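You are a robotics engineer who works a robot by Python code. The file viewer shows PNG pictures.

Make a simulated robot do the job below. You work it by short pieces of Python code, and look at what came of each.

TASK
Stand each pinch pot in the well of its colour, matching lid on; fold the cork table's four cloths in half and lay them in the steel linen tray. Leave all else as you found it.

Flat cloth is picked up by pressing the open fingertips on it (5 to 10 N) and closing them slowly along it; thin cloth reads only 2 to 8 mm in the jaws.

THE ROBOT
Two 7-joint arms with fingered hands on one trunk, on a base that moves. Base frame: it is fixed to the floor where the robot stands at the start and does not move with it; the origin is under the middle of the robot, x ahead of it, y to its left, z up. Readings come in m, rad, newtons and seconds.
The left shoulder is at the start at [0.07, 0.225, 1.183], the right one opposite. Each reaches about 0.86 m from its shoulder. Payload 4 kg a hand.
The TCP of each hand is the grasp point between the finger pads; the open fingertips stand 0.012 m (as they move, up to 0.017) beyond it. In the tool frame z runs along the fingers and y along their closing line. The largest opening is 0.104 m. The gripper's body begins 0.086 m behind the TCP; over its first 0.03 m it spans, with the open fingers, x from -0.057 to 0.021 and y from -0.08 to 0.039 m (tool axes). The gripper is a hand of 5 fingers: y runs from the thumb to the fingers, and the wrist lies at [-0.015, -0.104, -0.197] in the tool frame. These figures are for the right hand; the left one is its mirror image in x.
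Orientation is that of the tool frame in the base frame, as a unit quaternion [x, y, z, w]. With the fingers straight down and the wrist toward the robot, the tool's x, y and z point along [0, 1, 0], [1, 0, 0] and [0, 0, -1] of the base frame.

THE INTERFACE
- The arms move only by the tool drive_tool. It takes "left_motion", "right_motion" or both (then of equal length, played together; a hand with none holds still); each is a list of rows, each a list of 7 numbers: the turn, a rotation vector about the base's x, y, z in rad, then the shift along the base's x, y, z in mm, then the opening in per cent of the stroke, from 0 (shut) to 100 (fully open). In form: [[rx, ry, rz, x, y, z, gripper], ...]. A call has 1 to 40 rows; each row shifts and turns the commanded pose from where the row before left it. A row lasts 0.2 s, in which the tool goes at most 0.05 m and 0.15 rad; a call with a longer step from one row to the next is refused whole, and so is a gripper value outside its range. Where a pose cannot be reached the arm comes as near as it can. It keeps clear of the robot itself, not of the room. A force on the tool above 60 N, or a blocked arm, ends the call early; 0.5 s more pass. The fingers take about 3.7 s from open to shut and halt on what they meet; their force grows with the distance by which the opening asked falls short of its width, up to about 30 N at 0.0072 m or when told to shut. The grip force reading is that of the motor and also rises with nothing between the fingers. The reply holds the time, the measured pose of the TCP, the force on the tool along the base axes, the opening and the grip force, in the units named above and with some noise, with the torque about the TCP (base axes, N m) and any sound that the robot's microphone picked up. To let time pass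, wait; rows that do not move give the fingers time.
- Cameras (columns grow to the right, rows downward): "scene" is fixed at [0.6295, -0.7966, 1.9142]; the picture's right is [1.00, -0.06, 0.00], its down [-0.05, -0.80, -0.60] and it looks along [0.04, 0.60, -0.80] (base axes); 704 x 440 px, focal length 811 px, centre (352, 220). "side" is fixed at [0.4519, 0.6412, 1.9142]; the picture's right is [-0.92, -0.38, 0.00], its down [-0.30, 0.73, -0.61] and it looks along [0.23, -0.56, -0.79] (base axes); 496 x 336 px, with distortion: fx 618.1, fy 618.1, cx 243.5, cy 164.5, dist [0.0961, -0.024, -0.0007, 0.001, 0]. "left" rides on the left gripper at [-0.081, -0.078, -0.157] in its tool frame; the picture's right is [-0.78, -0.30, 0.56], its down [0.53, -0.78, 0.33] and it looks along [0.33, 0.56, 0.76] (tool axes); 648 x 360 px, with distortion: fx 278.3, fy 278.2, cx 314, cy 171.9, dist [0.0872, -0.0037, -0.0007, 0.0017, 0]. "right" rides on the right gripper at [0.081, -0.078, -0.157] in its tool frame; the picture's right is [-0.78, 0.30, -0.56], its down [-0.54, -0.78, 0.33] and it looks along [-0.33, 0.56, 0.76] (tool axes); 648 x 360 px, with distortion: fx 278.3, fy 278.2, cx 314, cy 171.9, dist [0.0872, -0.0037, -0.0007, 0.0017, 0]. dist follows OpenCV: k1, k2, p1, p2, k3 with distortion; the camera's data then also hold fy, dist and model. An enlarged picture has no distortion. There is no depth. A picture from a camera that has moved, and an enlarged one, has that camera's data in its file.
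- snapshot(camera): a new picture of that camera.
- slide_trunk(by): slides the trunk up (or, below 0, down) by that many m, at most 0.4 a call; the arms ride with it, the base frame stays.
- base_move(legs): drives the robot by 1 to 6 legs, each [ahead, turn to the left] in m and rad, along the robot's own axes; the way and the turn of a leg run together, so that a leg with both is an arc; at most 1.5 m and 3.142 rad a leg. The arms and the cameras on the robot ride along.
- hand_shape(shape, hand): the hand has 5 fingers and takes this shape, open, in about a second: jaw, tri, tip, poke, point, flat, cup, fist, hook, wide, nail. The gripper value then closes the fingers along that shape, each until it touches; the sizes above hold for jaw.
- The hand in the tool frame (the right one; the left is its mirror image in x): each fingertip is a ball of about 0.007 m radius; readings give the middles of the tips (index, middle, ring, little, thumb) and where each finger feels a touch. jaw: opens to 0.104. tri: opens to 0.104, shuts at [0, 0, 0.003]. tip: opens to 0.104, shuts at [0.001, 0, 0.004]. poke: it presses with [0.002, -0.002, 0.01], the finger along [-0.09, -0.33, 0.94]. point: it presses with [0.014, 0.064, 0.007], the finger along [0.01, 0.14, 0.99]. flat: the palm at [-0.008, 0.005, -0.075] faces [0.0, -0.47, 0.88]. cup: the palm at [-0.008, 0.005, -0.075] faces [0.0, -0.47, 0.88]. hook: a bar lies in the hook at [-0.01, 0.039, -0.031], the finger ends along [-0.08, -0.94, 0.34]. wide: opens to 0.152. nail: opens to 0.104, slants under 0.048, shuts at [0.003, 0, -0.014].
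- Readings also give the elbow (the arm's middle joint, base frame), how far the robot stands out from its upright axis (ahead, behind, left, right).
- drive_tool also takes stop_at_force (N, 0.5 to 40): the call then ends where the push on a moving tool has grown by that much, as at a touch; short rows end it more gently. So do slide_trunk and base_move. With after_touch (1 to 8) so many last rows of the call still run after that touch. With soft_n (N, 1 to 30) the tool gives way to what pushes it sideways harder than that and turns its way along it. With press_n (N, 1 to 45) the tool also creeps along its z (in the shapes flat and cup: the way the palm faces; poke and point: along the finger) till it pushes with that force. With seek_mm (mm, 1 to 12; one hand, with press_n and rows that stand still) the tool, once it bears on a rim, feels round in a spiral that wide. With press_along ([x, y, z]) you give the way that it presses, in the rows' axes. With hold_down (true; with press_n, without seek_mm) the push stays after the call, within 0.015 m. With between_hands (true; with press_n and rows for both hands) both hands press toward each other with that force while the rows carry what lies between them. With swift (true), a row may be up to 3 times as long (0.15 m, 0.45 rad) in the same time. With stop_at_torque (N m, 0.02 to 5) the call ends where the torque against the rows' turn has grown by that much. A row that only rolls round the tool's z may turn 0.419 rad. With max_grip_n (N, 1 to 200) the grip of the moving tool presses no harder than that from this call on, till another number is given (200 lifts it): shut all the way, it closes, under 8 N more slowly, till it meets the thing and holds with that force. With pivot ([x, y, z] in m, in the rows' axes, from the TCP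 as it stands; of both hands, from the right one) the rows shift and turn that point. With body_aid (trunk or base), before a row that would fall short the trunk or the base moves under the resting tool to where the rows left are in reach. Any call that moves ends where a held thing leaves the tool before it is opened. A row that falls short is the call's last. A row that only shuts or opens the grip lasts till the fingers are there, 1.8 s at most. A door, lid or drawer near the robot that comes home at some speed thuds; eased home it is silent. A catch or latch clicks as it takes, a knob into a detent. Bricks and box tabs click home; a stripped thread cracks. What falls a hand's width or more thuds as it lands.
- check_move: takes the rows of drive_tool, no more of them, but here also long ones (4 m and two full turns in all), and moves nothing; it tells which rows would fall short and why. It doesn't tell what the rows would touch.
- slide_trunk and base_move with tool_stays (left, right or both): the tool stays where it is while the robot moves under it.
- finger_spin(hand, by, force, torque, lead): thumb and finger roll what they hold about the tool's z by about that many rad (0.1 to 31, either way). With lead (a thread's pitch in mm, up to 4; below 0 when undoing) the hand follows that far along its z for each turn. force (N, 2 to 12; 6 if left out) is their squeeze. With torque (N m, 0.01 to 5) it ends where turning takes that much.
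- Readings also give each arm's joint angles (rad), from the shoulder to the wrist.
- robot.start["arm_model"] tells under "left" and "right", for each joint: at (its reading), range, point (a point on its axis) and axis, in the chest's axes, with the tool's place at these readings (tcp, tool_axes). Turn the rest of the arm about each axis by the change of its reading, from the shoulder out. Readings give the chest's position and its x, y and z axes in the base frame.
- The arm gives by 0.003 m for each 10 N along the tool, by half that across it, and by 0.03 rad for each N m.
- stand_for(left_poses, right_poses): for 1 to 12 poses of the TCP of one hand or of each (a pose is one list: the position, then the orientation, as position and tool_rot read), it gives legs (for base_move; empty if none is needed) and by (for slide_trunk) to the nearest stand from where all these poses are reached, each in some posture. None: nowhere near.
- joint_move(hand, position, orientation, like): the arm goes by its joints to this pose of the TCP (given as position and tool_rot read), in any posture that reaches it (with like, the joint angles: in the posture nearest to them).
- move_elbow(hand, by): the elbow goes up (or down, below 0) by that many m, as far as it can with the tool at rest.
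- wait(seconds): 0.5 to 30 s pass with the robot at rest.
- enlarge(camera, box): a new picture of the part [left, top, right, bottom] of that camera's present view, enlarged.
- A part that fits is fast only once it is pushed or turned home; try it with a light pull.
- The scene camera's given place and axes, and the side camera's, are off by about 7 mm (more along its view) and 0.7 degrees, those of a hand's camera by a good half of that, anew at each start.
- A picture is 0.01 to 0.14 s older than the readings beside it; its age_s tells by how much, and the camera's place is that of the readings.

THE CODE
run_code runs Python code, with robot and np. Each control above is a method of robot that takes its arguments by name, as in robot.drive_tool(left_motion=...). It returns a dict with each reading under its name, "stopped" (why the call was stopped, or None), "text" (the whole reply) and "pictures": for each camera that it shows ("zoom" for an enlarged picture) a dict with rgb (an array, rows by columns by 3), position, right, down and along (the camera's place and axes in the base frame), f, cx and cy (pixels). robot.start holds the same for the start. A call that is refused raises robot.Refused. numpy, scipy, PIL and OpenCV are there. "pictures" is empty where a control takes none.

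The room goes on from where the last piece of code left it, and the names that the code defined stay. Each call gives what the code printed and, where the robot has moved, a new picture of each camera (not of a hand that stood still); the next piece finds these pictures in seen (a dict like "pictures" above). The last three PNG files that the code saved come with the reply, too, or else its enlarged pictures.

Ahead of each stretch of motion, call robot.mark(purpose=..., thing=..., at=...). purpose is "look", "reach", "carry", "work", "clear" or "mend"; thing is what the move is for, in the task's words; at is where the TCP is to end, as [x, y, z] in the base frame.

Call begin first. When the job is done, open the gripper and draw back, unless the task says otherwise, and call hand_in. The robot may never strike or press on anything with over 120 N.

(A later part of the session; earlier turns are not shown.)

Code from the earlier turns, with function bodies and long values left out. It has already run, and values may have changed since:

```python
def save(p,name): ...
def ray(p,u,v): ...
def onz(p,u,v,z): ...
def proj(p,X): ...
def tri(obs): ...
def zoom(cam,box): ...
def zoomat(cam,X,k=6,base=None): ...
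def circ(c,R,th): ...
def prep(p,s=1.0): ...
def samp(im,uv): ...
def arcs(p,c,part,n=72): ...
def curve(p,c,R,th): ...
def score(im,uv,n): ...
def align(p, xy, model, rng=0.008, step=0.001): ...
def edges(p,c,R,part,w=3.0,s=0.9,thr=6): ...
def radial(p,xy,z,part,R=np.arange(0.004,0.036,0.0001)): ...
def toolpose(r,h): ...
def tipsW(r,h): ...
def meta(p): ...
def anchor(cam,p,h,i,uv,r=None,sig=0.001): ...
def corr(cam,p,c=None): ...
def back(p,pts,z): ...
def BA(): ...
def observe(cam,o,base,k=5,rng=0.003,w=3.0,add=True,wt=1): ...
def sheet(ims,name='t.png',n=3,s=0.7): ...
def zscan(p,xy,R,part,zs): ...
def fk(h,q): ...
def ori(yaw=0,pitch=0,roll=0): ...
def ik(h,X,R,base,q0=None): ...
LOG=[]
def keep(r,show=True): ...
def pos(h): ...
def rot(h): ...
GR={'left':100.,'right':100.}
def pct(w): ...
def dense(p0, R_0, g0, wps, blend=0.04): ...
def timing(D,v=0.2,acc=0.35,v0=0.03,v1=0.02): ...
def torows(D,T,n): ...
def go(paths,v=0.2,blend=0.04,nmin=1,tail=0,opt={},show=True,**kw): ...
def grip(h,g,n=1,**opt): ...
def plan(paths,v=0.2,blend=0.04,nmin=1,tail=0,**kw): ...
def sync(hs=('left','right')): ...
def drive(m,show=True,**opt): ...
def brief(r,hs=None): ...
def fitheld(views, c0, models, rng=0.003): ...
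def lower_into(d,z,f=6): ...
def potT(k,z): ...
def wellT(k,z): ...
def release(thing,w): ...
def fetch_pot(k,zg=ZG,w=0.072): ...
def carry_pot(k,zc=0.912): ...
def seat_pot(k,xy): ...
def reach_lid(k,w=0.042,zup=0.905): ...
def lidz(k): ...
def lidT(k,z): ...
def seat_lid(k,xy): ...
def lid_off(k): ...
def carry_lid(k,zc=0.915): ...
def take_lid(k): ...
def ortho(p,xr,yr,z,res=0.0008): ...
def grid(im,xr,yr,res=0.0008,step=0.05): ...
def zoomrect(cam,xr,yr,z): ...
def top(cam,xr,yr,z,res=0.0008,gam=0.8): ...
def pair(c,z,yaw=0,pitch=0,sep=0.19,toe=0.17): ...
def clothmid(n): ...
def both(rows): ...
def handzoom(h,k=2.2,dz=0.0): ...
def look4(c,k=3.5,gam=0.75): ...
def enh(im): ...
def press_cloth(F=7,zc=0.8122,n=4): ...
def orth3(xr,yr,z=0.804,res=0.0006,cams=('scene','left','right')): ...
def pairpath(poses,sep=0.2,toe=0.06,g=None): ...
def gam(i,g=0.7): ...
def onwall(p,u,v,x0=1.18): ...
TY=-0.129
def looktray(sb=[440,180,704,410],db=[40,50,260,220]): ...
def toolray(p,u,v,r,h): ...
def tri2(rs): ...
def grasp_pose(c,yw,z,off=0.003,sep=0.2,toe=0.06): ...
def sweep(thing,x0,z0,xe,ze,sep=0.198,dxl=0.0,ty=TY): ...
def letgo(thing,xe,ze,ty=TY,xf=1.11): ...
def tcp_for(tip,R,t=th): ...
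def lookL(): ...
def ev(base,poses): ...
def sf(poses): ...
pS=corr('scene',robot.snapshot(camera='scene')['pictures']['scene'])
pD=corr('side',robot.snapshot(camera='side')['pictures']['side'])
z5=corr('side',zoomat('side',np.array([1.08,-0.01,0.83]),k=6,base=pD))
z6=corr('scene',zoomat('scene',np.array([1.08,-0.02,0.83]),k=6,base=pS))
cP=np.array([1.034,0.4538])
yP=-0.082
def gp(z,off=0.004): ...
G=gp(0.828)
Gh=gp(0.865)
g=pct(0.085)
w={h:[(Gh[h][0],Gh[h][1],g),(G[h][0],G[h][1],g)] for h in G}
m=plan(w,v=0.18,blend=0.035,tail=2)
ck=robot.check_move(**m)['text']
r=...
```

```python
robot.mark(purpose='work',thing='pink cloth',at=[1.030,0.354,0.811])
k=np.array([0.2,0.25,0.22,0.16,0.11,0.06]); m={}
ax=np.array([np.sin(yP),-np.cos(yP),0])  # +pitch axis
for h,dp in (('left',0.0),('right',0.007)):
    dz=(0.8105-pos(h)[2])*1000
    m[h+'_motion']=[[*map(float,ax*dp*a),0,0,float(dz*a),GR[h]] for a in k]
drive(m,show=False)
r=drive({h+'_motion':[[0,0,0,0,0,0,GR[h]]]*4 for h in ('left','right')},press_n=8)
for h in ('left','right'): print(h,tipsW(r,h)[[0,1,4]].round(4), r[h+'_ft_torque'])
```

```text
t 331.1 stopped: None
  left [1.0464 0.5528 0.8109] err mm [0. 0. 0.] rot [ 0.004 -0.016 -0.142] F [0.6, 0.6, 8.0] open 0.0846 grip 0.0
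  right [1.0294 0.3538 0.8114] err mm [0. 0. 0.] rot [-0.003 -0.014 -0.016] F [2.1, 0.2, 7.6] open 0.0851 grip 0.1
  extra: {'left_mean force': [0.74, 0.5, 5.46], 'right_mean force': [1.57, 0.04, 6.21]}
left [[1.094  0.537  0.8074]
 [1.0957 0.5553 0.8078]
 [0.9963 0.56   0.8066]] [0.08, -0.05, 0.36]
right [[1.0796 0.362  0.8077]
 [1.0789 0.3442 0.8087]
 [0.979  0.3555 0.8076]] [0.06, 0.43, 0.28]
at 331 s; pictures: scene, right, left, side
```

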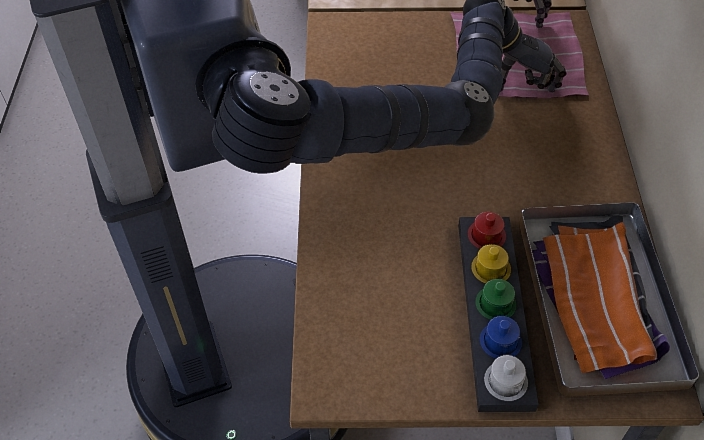

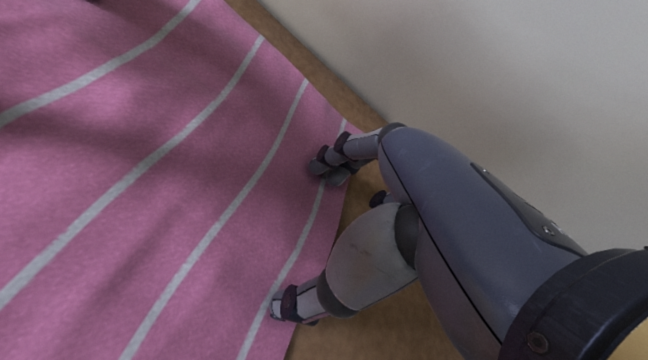

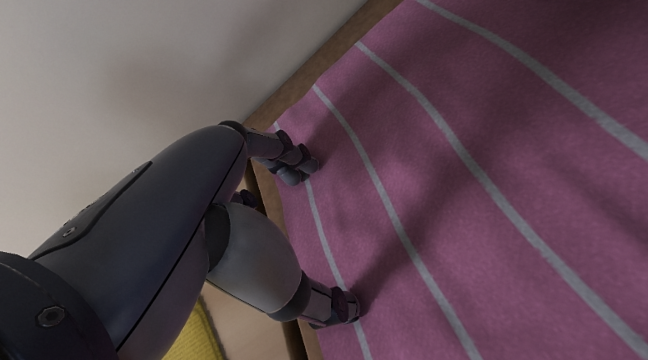

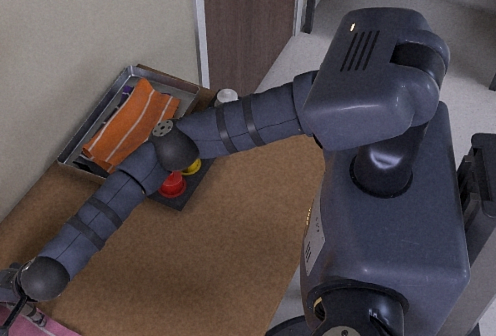

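```python
m={'left_motion':[[*map(float,ax*-0.005),0,0,0,0]]+[[0,0,0,0,0,0,0]]*3,'right_motion':[[0,0,0,0,0,0,0]]*4}
r=drive(m,max_grip_n=20)
for h in ('left','right'): print(h,tipsW(r,h)[[0,1,4]].round(4))
orth3((0.86,1.22),(0.28,0.64),z=0.803,res=0.0007,cams=('scene','left','right'))
```

```text
t 332.4 stopped: None
  left [1.0459 0.5523 0.8107] err mm [-0.5 -0.5 -0.2] rot [ 0.006 -0.014 -0.142] F [0.0, -0.2, 6.6] open 0.073 grip 0.1
  right [1.0287 0.354  0.8112] err mm [-0.7  0.2 -0.2] rot [-0.004 -0.016 -0.016] F [0.3, 0.2, 6.4] open 0.069 grip 0.1
  extra: {'left_mean force': [0.14, -0.1, 7.14], 'right_mean force': [0.16, 0.05, 6.86]}
left [[1.0829 0.5385 0.8074]
 [1.0935 0.5554 0.8086]
 [0.999  0.5597 0.8087]]
right [[1.0638 0.3623 0.8081]
 [1.0713 0.3452 0.808 ]
 [0.9812 0.3536 0.8083]]
at 332 s; pictures: scene, right, left, side, o.png
```

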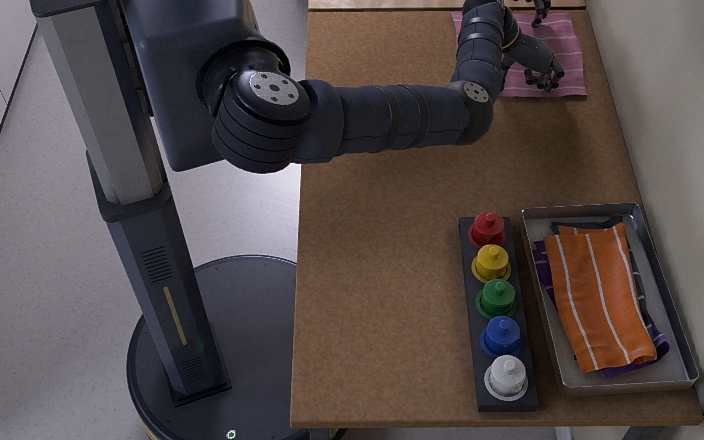

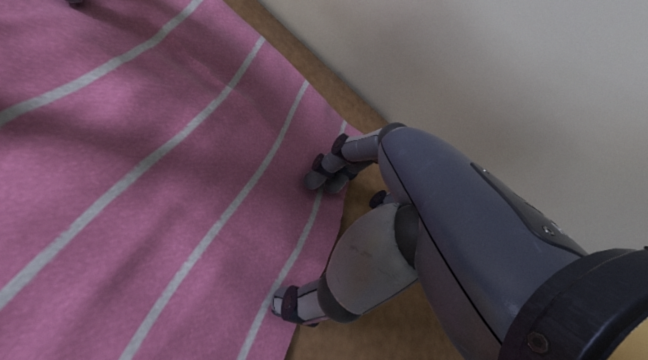

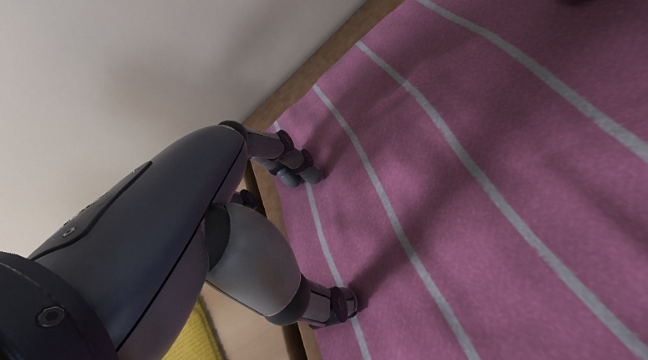

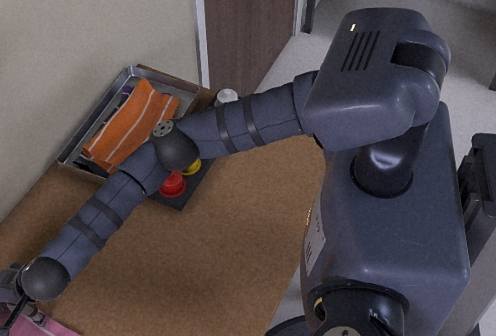

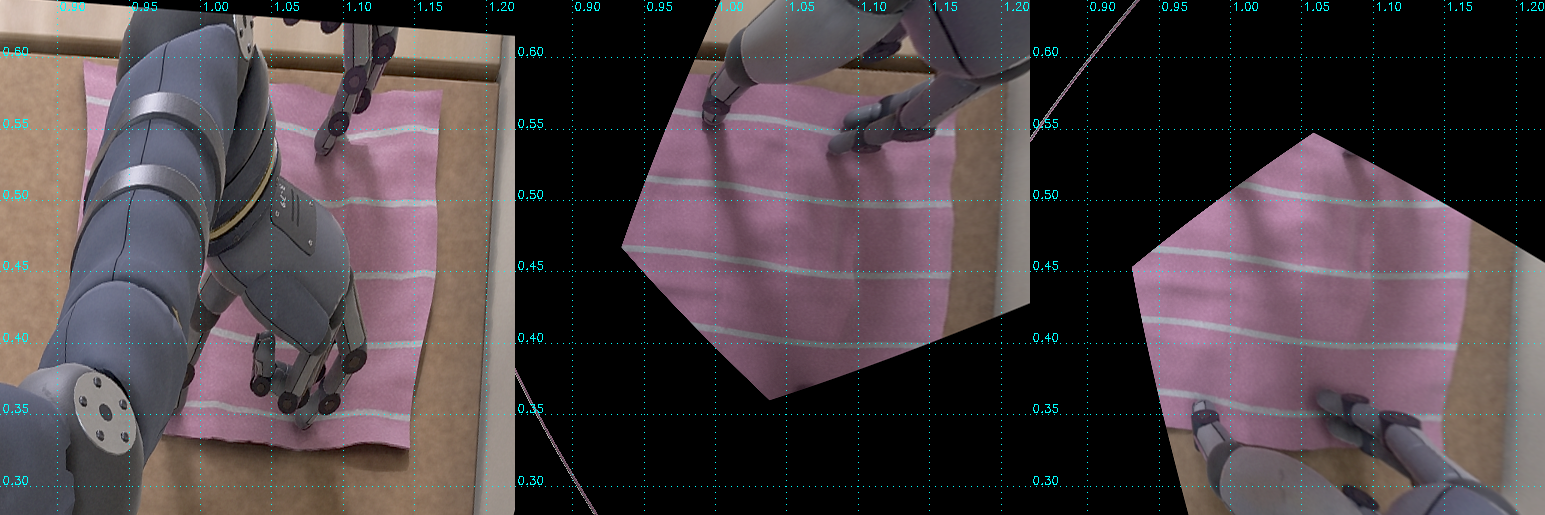

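```python
r=robot.wait(seconds=1.0); keep(r,False); brief(r)
for h in ('left','right'): print(h,tipsW(r,h)[[0,1,4]].round(4))
orth3((0.86,1.22),(0.28,0.64),z=0.803,res=0.0007,cams=('scene','left','right'))
look4(np.array([1.04,0.45,0.81]))
```

```text
t 333.4 stopped: None
  left [1.0467 0.5517 0.8109] err mm [ 0.3 -1.1  0. ] rot [ 0.004 -0.016 -0.142] F [0.1, 0.0, 7.8] open 0.0704 grip 20.0
  right [1.0304 0.3539 0.8118] err mm [1.  0.1 0.4] rot [-0.003 -0.023 -0.017] F [3.7, 0.1, 6.9] open 0.0582 grip 0.2
  extra: {'left_mean force': [0.73, -0.32, 6.76], 'right_mean force': [1.6, 0.36, 6.61]}
left [[1.0793 0.5389 0.8071]
 [1.094  0.5542 0.8091]
 [0.9991 0.5598 0.8075]]
right [[1.0593 0.3626 0.808 ]
 [1.0616 0.3449 0.8082]
 [0.9839 0.355  0.808 ]]
at 335 s; pictures: scene, right, left, side, o.png, t.png
```

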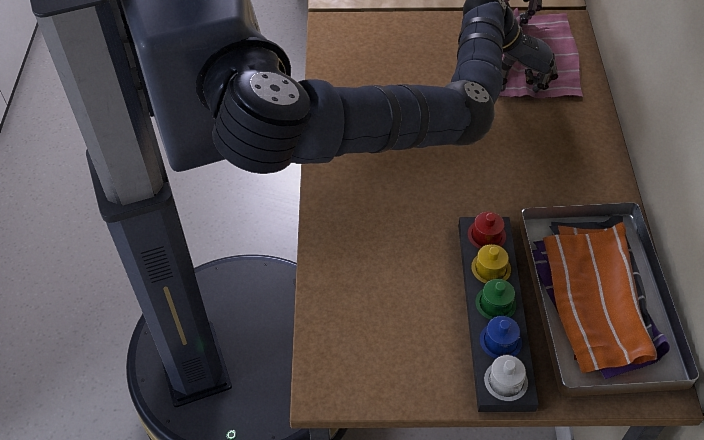

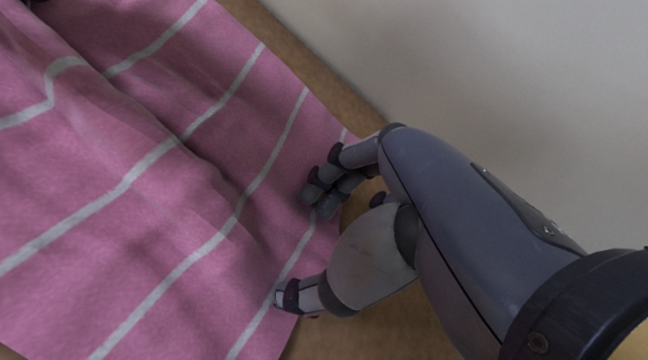

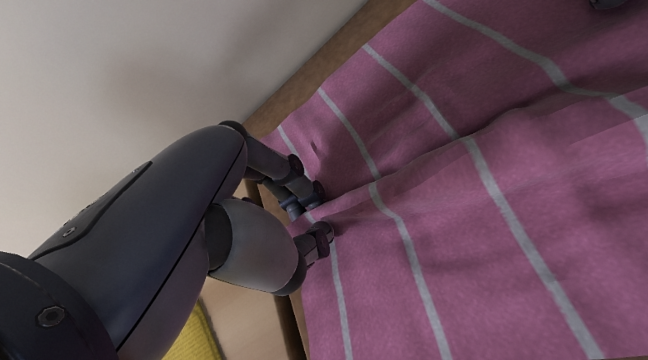

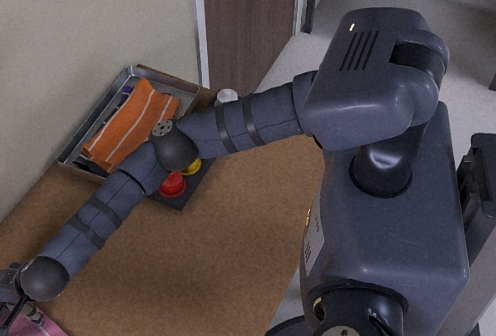

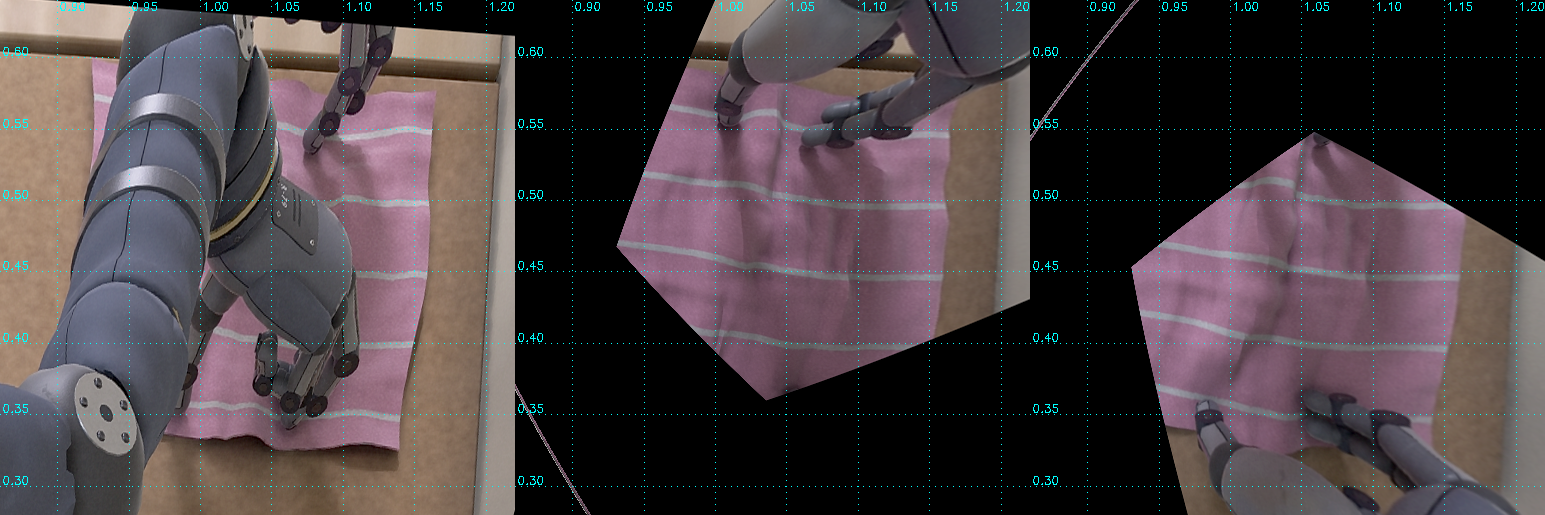

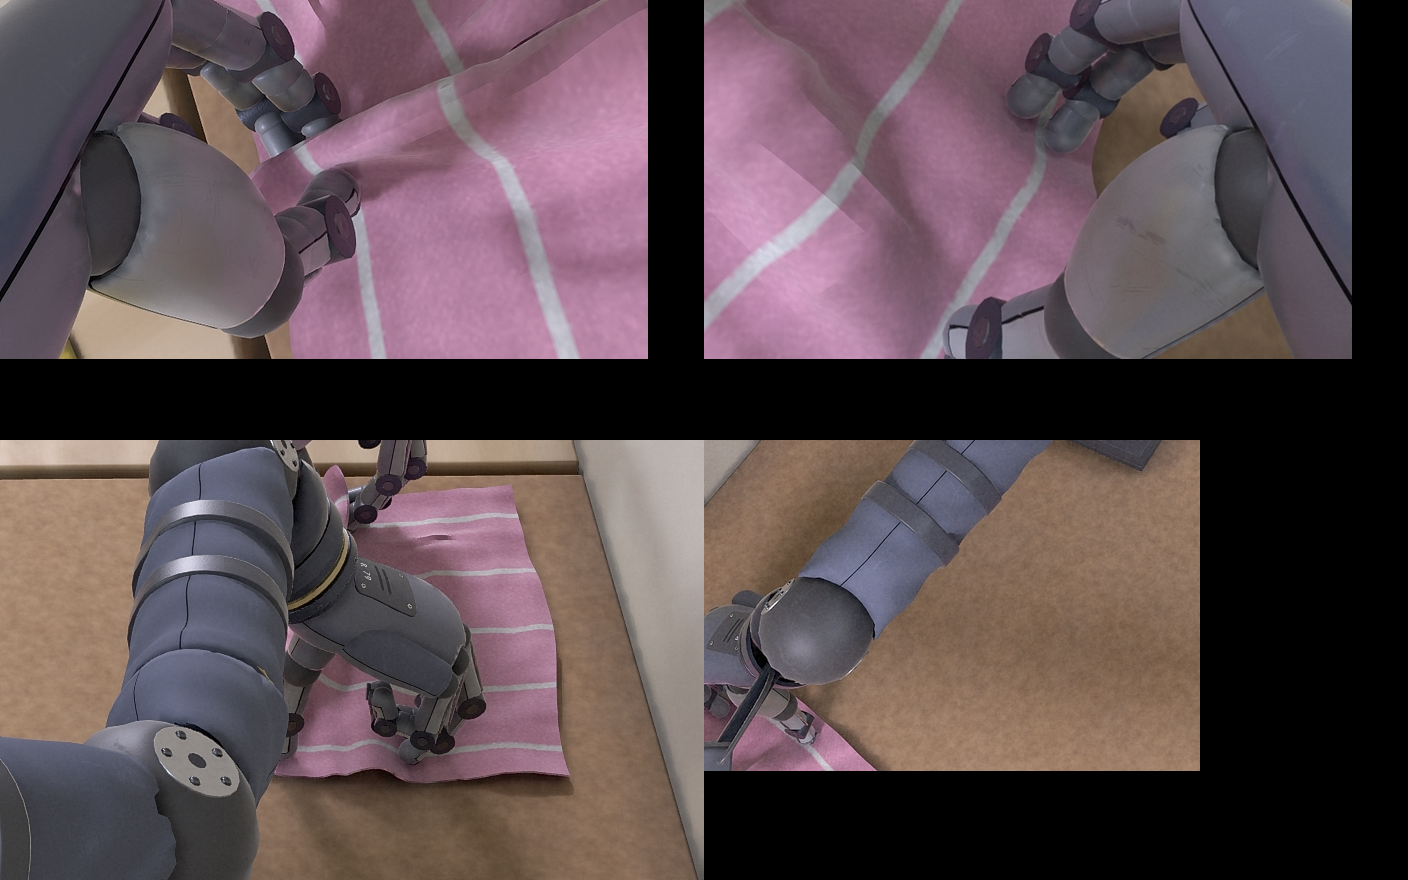

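```python
r=robot.wait(seconds=1.0); keep(r,False); brief(r)
for h in ('left','right'): print(h,tipsW(r,h)[[0,1,4]].round(4))
orth3((0.86,1.22),(0.28,0.64),z=0.803,res=0.0007,cams=('scene','left','right'))
look4(np.array([1.04,0.45,0.81]))
```

```text
t 336.9 stopped: None
  left [1.0472 0.5521 0.8115] err mm [ 0.8 -0.7  0.6] rot [ 0.001 -0.016 -0.142] F [1.8, -0.7, 6.2] open 0.0 grip 19.9
  right [1.0302 0.3523 0.811 ] err mm [ 0.8 -1.5 -0.4] rot [ 0.    -0.02  -0.023] F [0.5, -1.2, 7.2] open 0.0 grip 19.8
  extra: {'left_mean force': [1.89, -0.65, 6.33], 'right_mean force': [0.17, -1.39, 7.16]}
left [[1.0491 0.541  0.808 ]
 [1.0526 0.5606 0.8099]
 [1.0398 0.5526 0.8108]]
right [[1.0299 0.3613 0.808 ]
 [1.0255 0.3433 0.8086]
 [1.0166 0.3564 0.8086]]
at 337 s; pictures: scene, right, left, side, o.png, t.png
```

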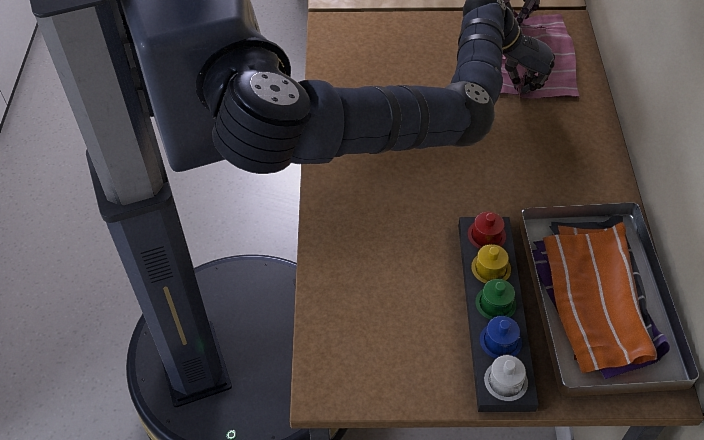

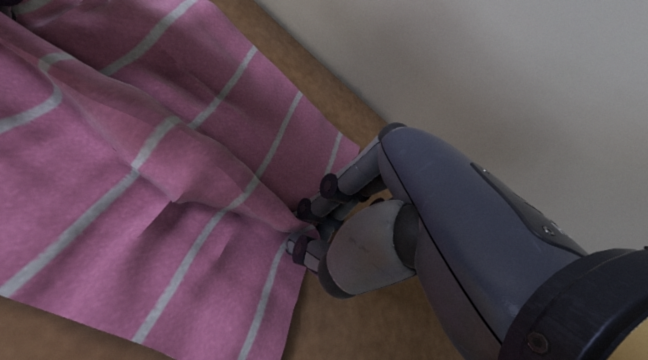

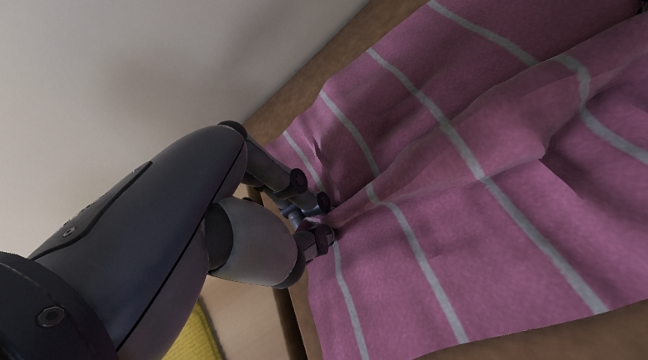

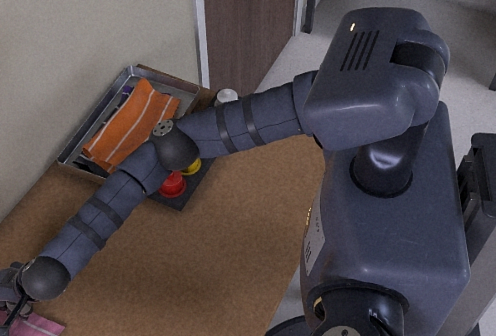

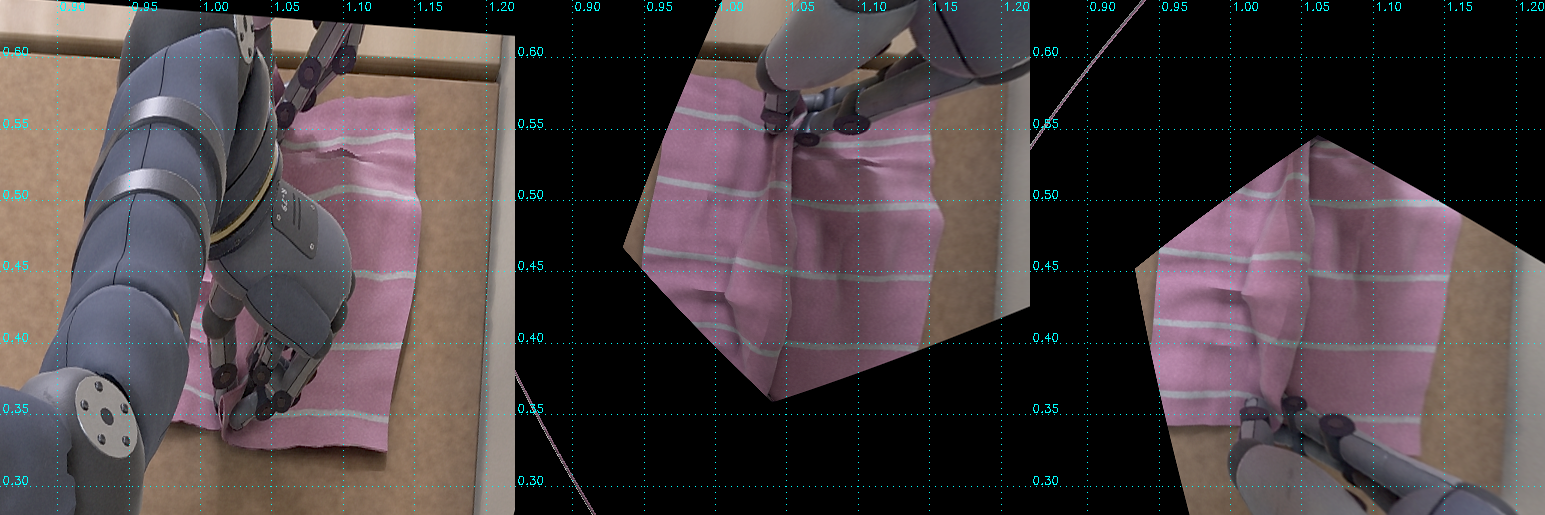

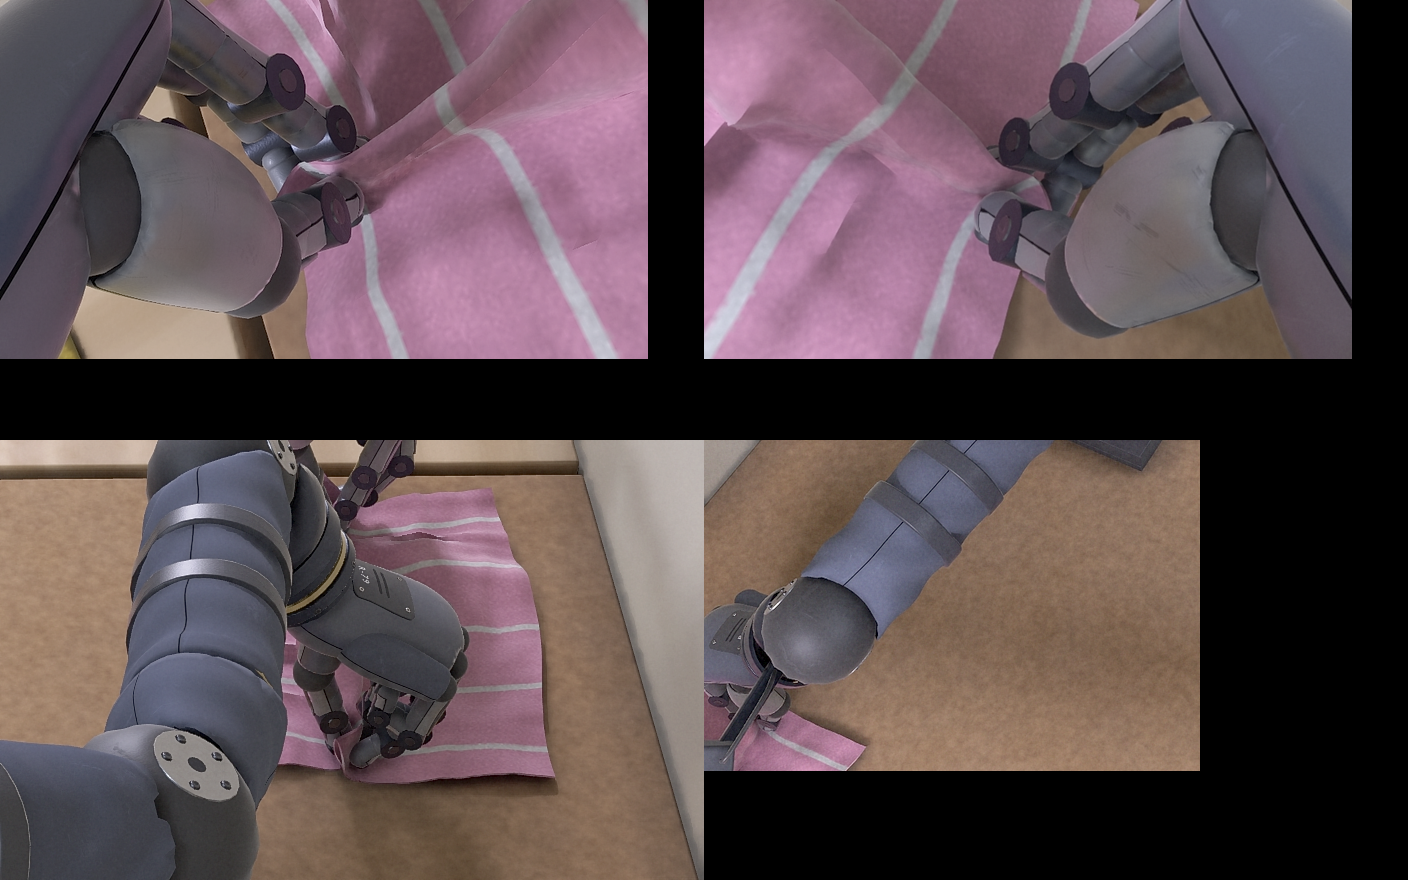

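```python
sync()
c0=(pos('left')+pos('right'))/2; print(c0, np.linalg.norm(pos('left')-pos('right')))
w=pairpath([(c0[0],c0[1],0.85,yP,0.03),(c0[0]-0.002,c0[1]-0.002,0.91,yP,0.12),(1.03,0.43,0.955,yP+0.04,0.19)],sep=0.198)
m=plan(w,v=0.10,blend=0.02,acc=0.2)
ck=robot.check_move(**m)['text']; print(len(m['left_motion']),ck)
if 'every row is in reach' in ck:
    robot.mark(purpose='carry',thing='pink cloth',at=list(map(float,w['right'][-1][0])))
    r=drive(m)
    for h in ('left','right'): print(h,tipsW(r,h)[[0,1,4]].round(4),r[h+'_joint angles'])
```

```text
[1.0387 0.4522 0.8113] 0.20052254237366932
10 every row is in reach
left fingertips at the last pose, as now bent (base frame): [[1.036, 0.519, 0.946], [1.038, 0.539, 0.949], [1.02, 0.555, 1.014], [1.018, 0.567, 1.018], [1.026, 0.529, 0.947]]
right fingertips at the last pose, as now bent (base frame): [[1.025, 0.341, 0.948], [1.021, 0.323, 0.949], [1.01, 0.308, 1.015], [1.008, 0.296, 1.021], [1.012, 0.336, 0.947]]
t 339.4 stopped: None
  left [1.0324 0.5306 0.9495] err mm [-1.8  1.7 -5.5] rot [ 0.001 -0.177 -0.101] F [-0.4, -1.4, -1.6] open 0.0 grip 20.0
  right [1.0252 0.3324 0.9514] err mm [-0.6  1.3 -3.6] rot [-0.013 -0.186  0.02 ] F [1.9, -0.6, 0.3] open 0.0 grip 19.4
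left [[1.0353 0.5196 0.9465]
 [1.0376 0.5393 0.9486]
 [1.0252 0.5307 0.9476]] [1.051, 0.661, -0.887, 1.393, 0.97, -0.997, 0.155]
right [[1.0249 0.3425 0.9479]
 [1.0214 0.3232 0.9484]
 [1.0121 0.3359 0.9468]] [1.332, 0.103, -1.428, 1.401, 0.483, -1.614, 1.494]
at 339 s; pictures: scene, right, left, side
```

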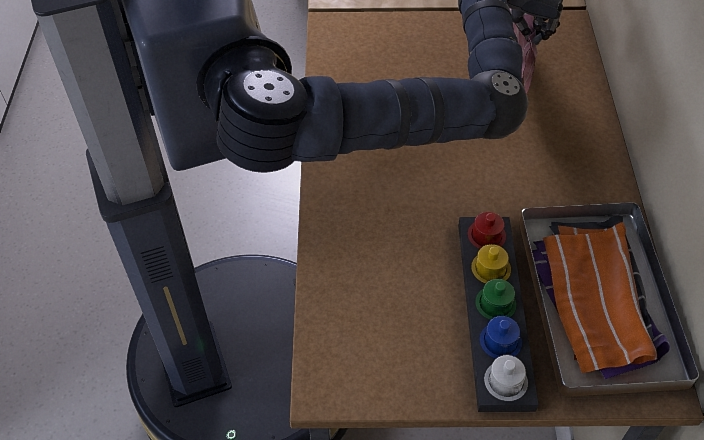

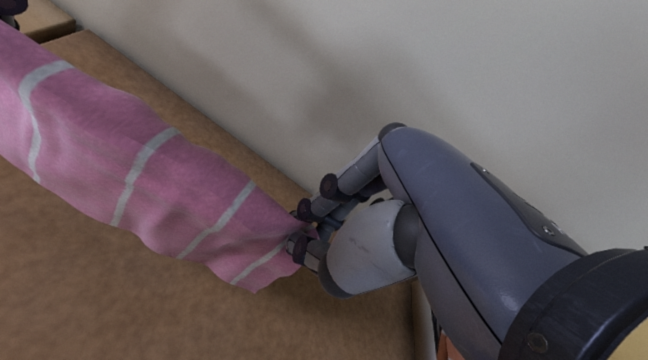

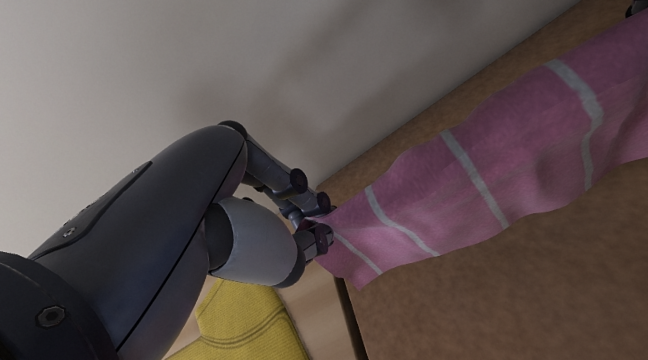

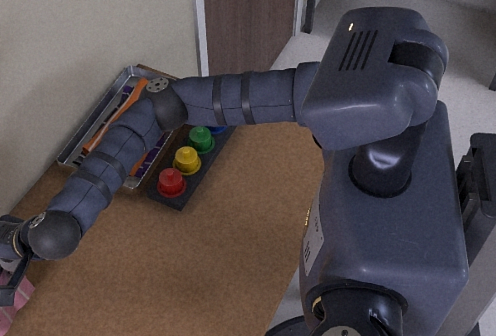

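```python
w=pairpath([(1.02,0.36,0.99,0.05,0.23),(1.005,0.145,1.005,0.45,0.25)],sep=0.198)
m=plan(w,v=0.14,blend=0.05,acc=0.2)
ck=robot.check_move(**m)['text']; print(len(m['left_motion']),ck)
if 'every row is in reach' in ck:
    robot.mark(purpose='carry',thing='pink cloth',at=[0.955,TY-0.1,1.0])
    r=drive(m)
    if not r['stopped']:
        r=robot.base_move(legs=[[0,-0.45]]); keep(r,False); sync(); brief(r)
        print(r['robot x, y, heading'],r['chest position'])
        for h in ('left','right'): print(h,tipsW(r,h)[[0,1,4]].round(4),r[h+'_joint angles'])
```

```text
15 every row is in reach
left fingertips at the last pose, as now bent (base frame): [[0.968, 0.227, 0.996], [0.961, 0.245, 1.0], [0.934, 0.25, 1.063], [0.926, 0.26, 1.066], [0.955, 0.231, 0.997]]
right fingertips at the last pose, as now bent (base frame): [[1.042, 0.066, 0.998], [1.048, 0.047, 0.998], [1.042, 0.026, 1.064], [1.046, 0.015, 1.07], [1.034, 0.054, 0.996]]
t 344.5 stopped: None
  left [0.9606 0.2348 0.9989] err mm [-1.3  0.7 -6.1] rot [ 0.06  -0.231  0.385] F [-0.1, 1.1, 0.0] open 0.0 grip 20.1
  right [1.0482 0.0568 1.0016] err mm [ 0.1  0.9 -3.4] rot [ 0.046 -0.241  0.507] F [1.5, 0.4, 1.6] open 0.0 grip 20.1
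t 346.6 stopped: None
  left [ 0.9563 -0.0099  0.9992] err mm [0. 0. 0.] rot [ 0.007 -0.237 -0.061] F [-0.4, -1.5, -0.8] open 0.0 grip 20.3
  right [ 0.9576 -0.2078  1.0009] err mm [0. 0. 0.] rot [-0.007 -0.242  0.062] F [1.2, -1.6, 0.9] open 0.0 grip 19.9
[0.422, 0.1234, -0.15] [0.422, 0.1219, 1.184]
left [[ 0.9598 -0.0208  0.9964]
 [ 0.9612 -0.001   0.9986]
 [ 0.9508 -0.0099  0.9975]] [1.101, 0.077, -1.148, 1.798, 0.211, -1.887, 1.237]
right [[ 0.9571 -0.1977  0.9974]
 [ 0.9527 -0.2165  0.9977]
 [ 0.9446 -0.2049  0.9955]] [1.325, 1.131, -1.33, 2.03, 0.85, -0.974, 0.846]
at 347 s; pictures: scene, right, left, side
```

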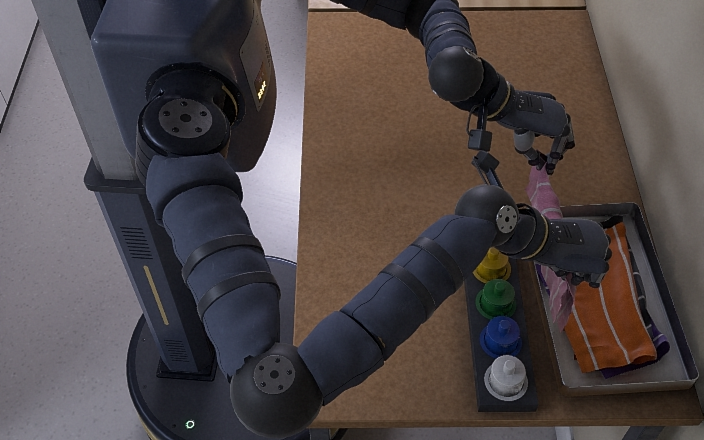

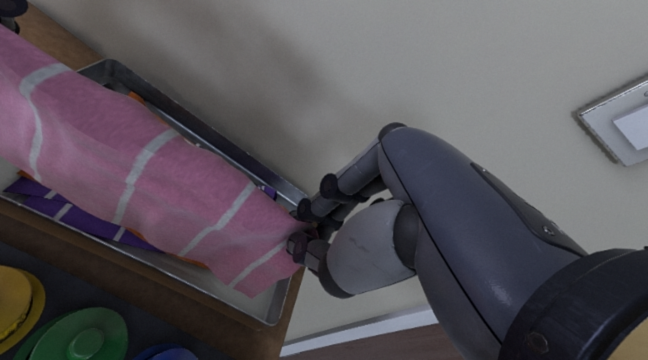

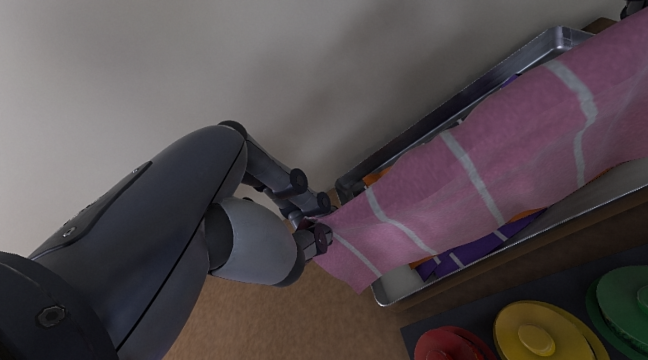

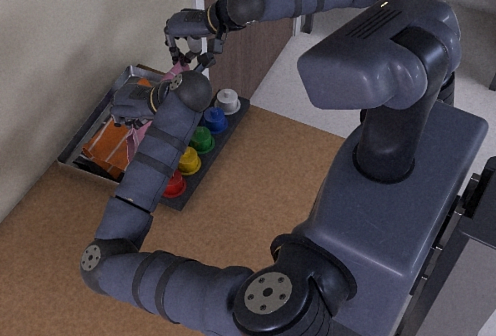

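```python
pS=corr('scene',robot.snapshot(camera='scene')['pictures']['scene'])
pD=corr('side',robot.snapshot(camera='side')['pictures']['side'])
pl=corr('left',robot.snapshot(camera='left')['pictures']['left']); pr=corr('right',robot.snapshot(camera='right')['pictures']['right'])
z1=corr('scene',zoomat('scene',np.array([0.95,-0.01,0.94]),k=5,base=pS))
z2=corr('scene',zoomat('scene',np.array([0.96,-0.20,0.92]),k=5,base=pS))
z3=corr('left',zoomat('left',np.array([0.95,-0.02,0.92]),k=2.5,base=pl))
z4=corr('right',zoomat('right',np.array([0.96,-0.2,0.92]),k=2.5,base=pr))
z5=corr('side',zoomat('side',np.array([0.96,-0.02,0.92]),k=4,base=pD))
z6=corr('side',zoomat('side',np.array([0.96,-0.2,0.92]),k=4,base=pD))
sheet([(255*(np.asarray(i['rgb'])/255.)**0.65).astype(np.uint8) for i in [z1,z2,z3,z4,z5,z6]],n=2,s=1)
```

```text
at 347 s; pictures: t.png
```

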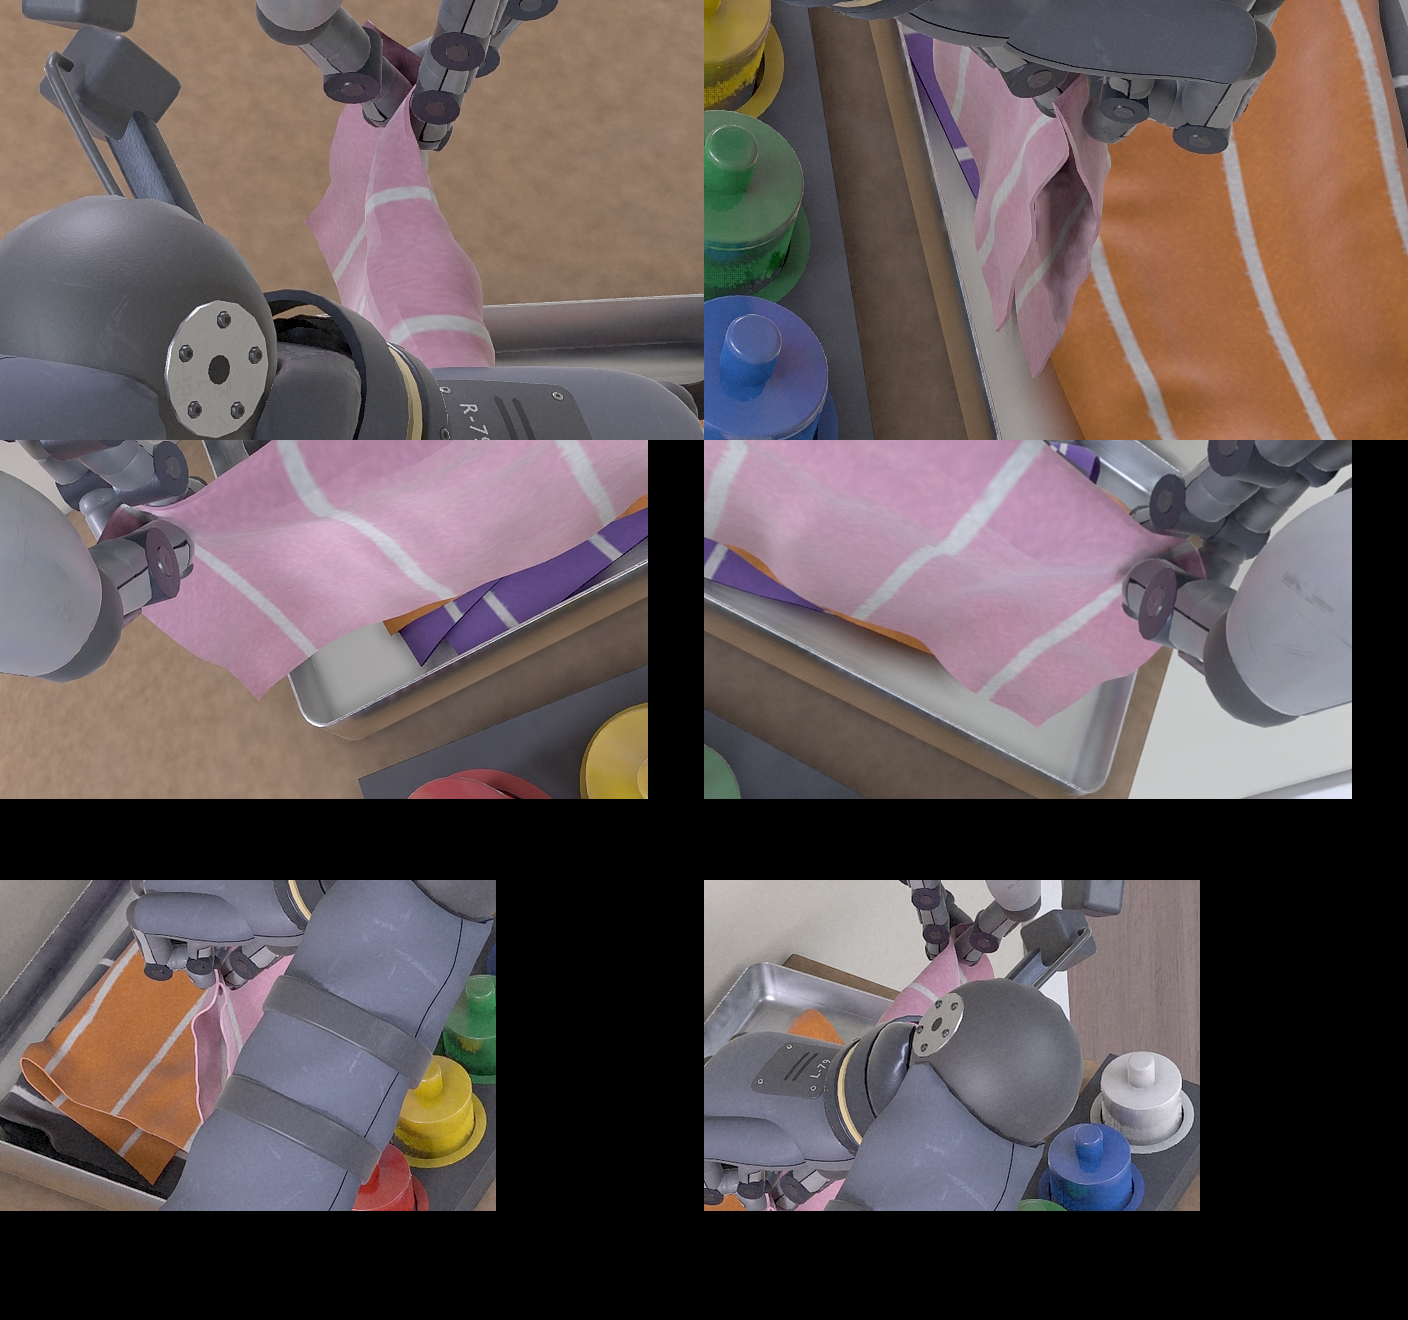

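```python
print('L near corner',tri([(z1,306,222),(z3,259,259)]))
print('R near corner',tri([(z2,294,331),(z4,336,286)]))
for zz in (0.885,0.895,0.905): print('R far corner',onz(z2,334,378,zz))
print('near hem stripe2 L',onz(z3,448,158,0.915),'stripe3',onz(z3,608,82,0.915),'stripe4',onz(z4,157,175,0.915))
print('orange apex L', onz(z5,22,1060-880,0.845))
orth3((0.92,1.19),(-0.32,0.07),z=0.83,res=0.0007,cams=('scene','side'))
```

```text
L near corner (array([0.9478, 0.0212, 0.9025]), [0.0, 0.0])
R near corner (array([ 0.9406, -0.2258,  0.9036]), [0.0, 0.0])
R far corner [ 0.9545 -0.2315  0.885 ]
R far corner [ 0.9513 -0.237   0.895 ]
R far corner [ 0.948  -0.2424  0.905 ]
near hem stripe2 L [ 0.9412 -0.0548  0.915 ] stripe3 [ 0.9383 -0.1032  0.915 ] stripe4 [ 0.9396 -0.1542  0.915 ]
orange apex L [ 1.1114 -0.0126  0.845 ]
at 347 s; pictures: o.png
```

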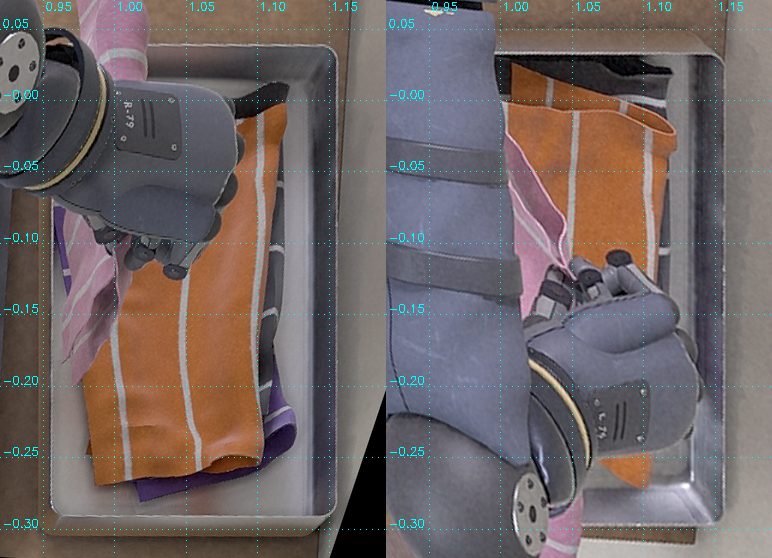

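```python
r=sweep('pink cloth',0.948,0.922,1.079,0.861,sep=0.198,dxl=0.0,ty=TY)
for h in ('left','right'): print(h,tipsW(r,h)[[0,1,4]].round(4))
orth3((0.92,1.19),(-0.32,0.07),z=0.82,res=0.0007,cams=('scene','side','left','right'))
looktray()
```

```text
t 351.1 stopped: None
  left [ 1.0787 -0.0297  0.8606] err mm [-0.3  0.3 -0.4] rot [ 0.003 -0.153 -0.057] F [-1.8, 0.0, 0.3] open 0.0 grip 19.7
  right [ 1.0787 -0.2273  0.8608] err mm [-0.3  0.7 -0.2] rot [-0.003 -0.156  0.061] F [-0.6, -0.5, 0.5] open 0.0 grip 19.8
left [[ 1.082  -0.0406  0.8576]
 [ 1.0835 -0.0207  0.8596]
 [ 1.0731 -0.0297  0.8593]]
right [[ 1.0779 -0.2172  0.8574]
 [ 1.0736 -0.2359  0.8581]
 [ 1.0653 -0.2243  0.8566]]
at 351 s; pictures: scene, right, left, side, o.png, t.png
```

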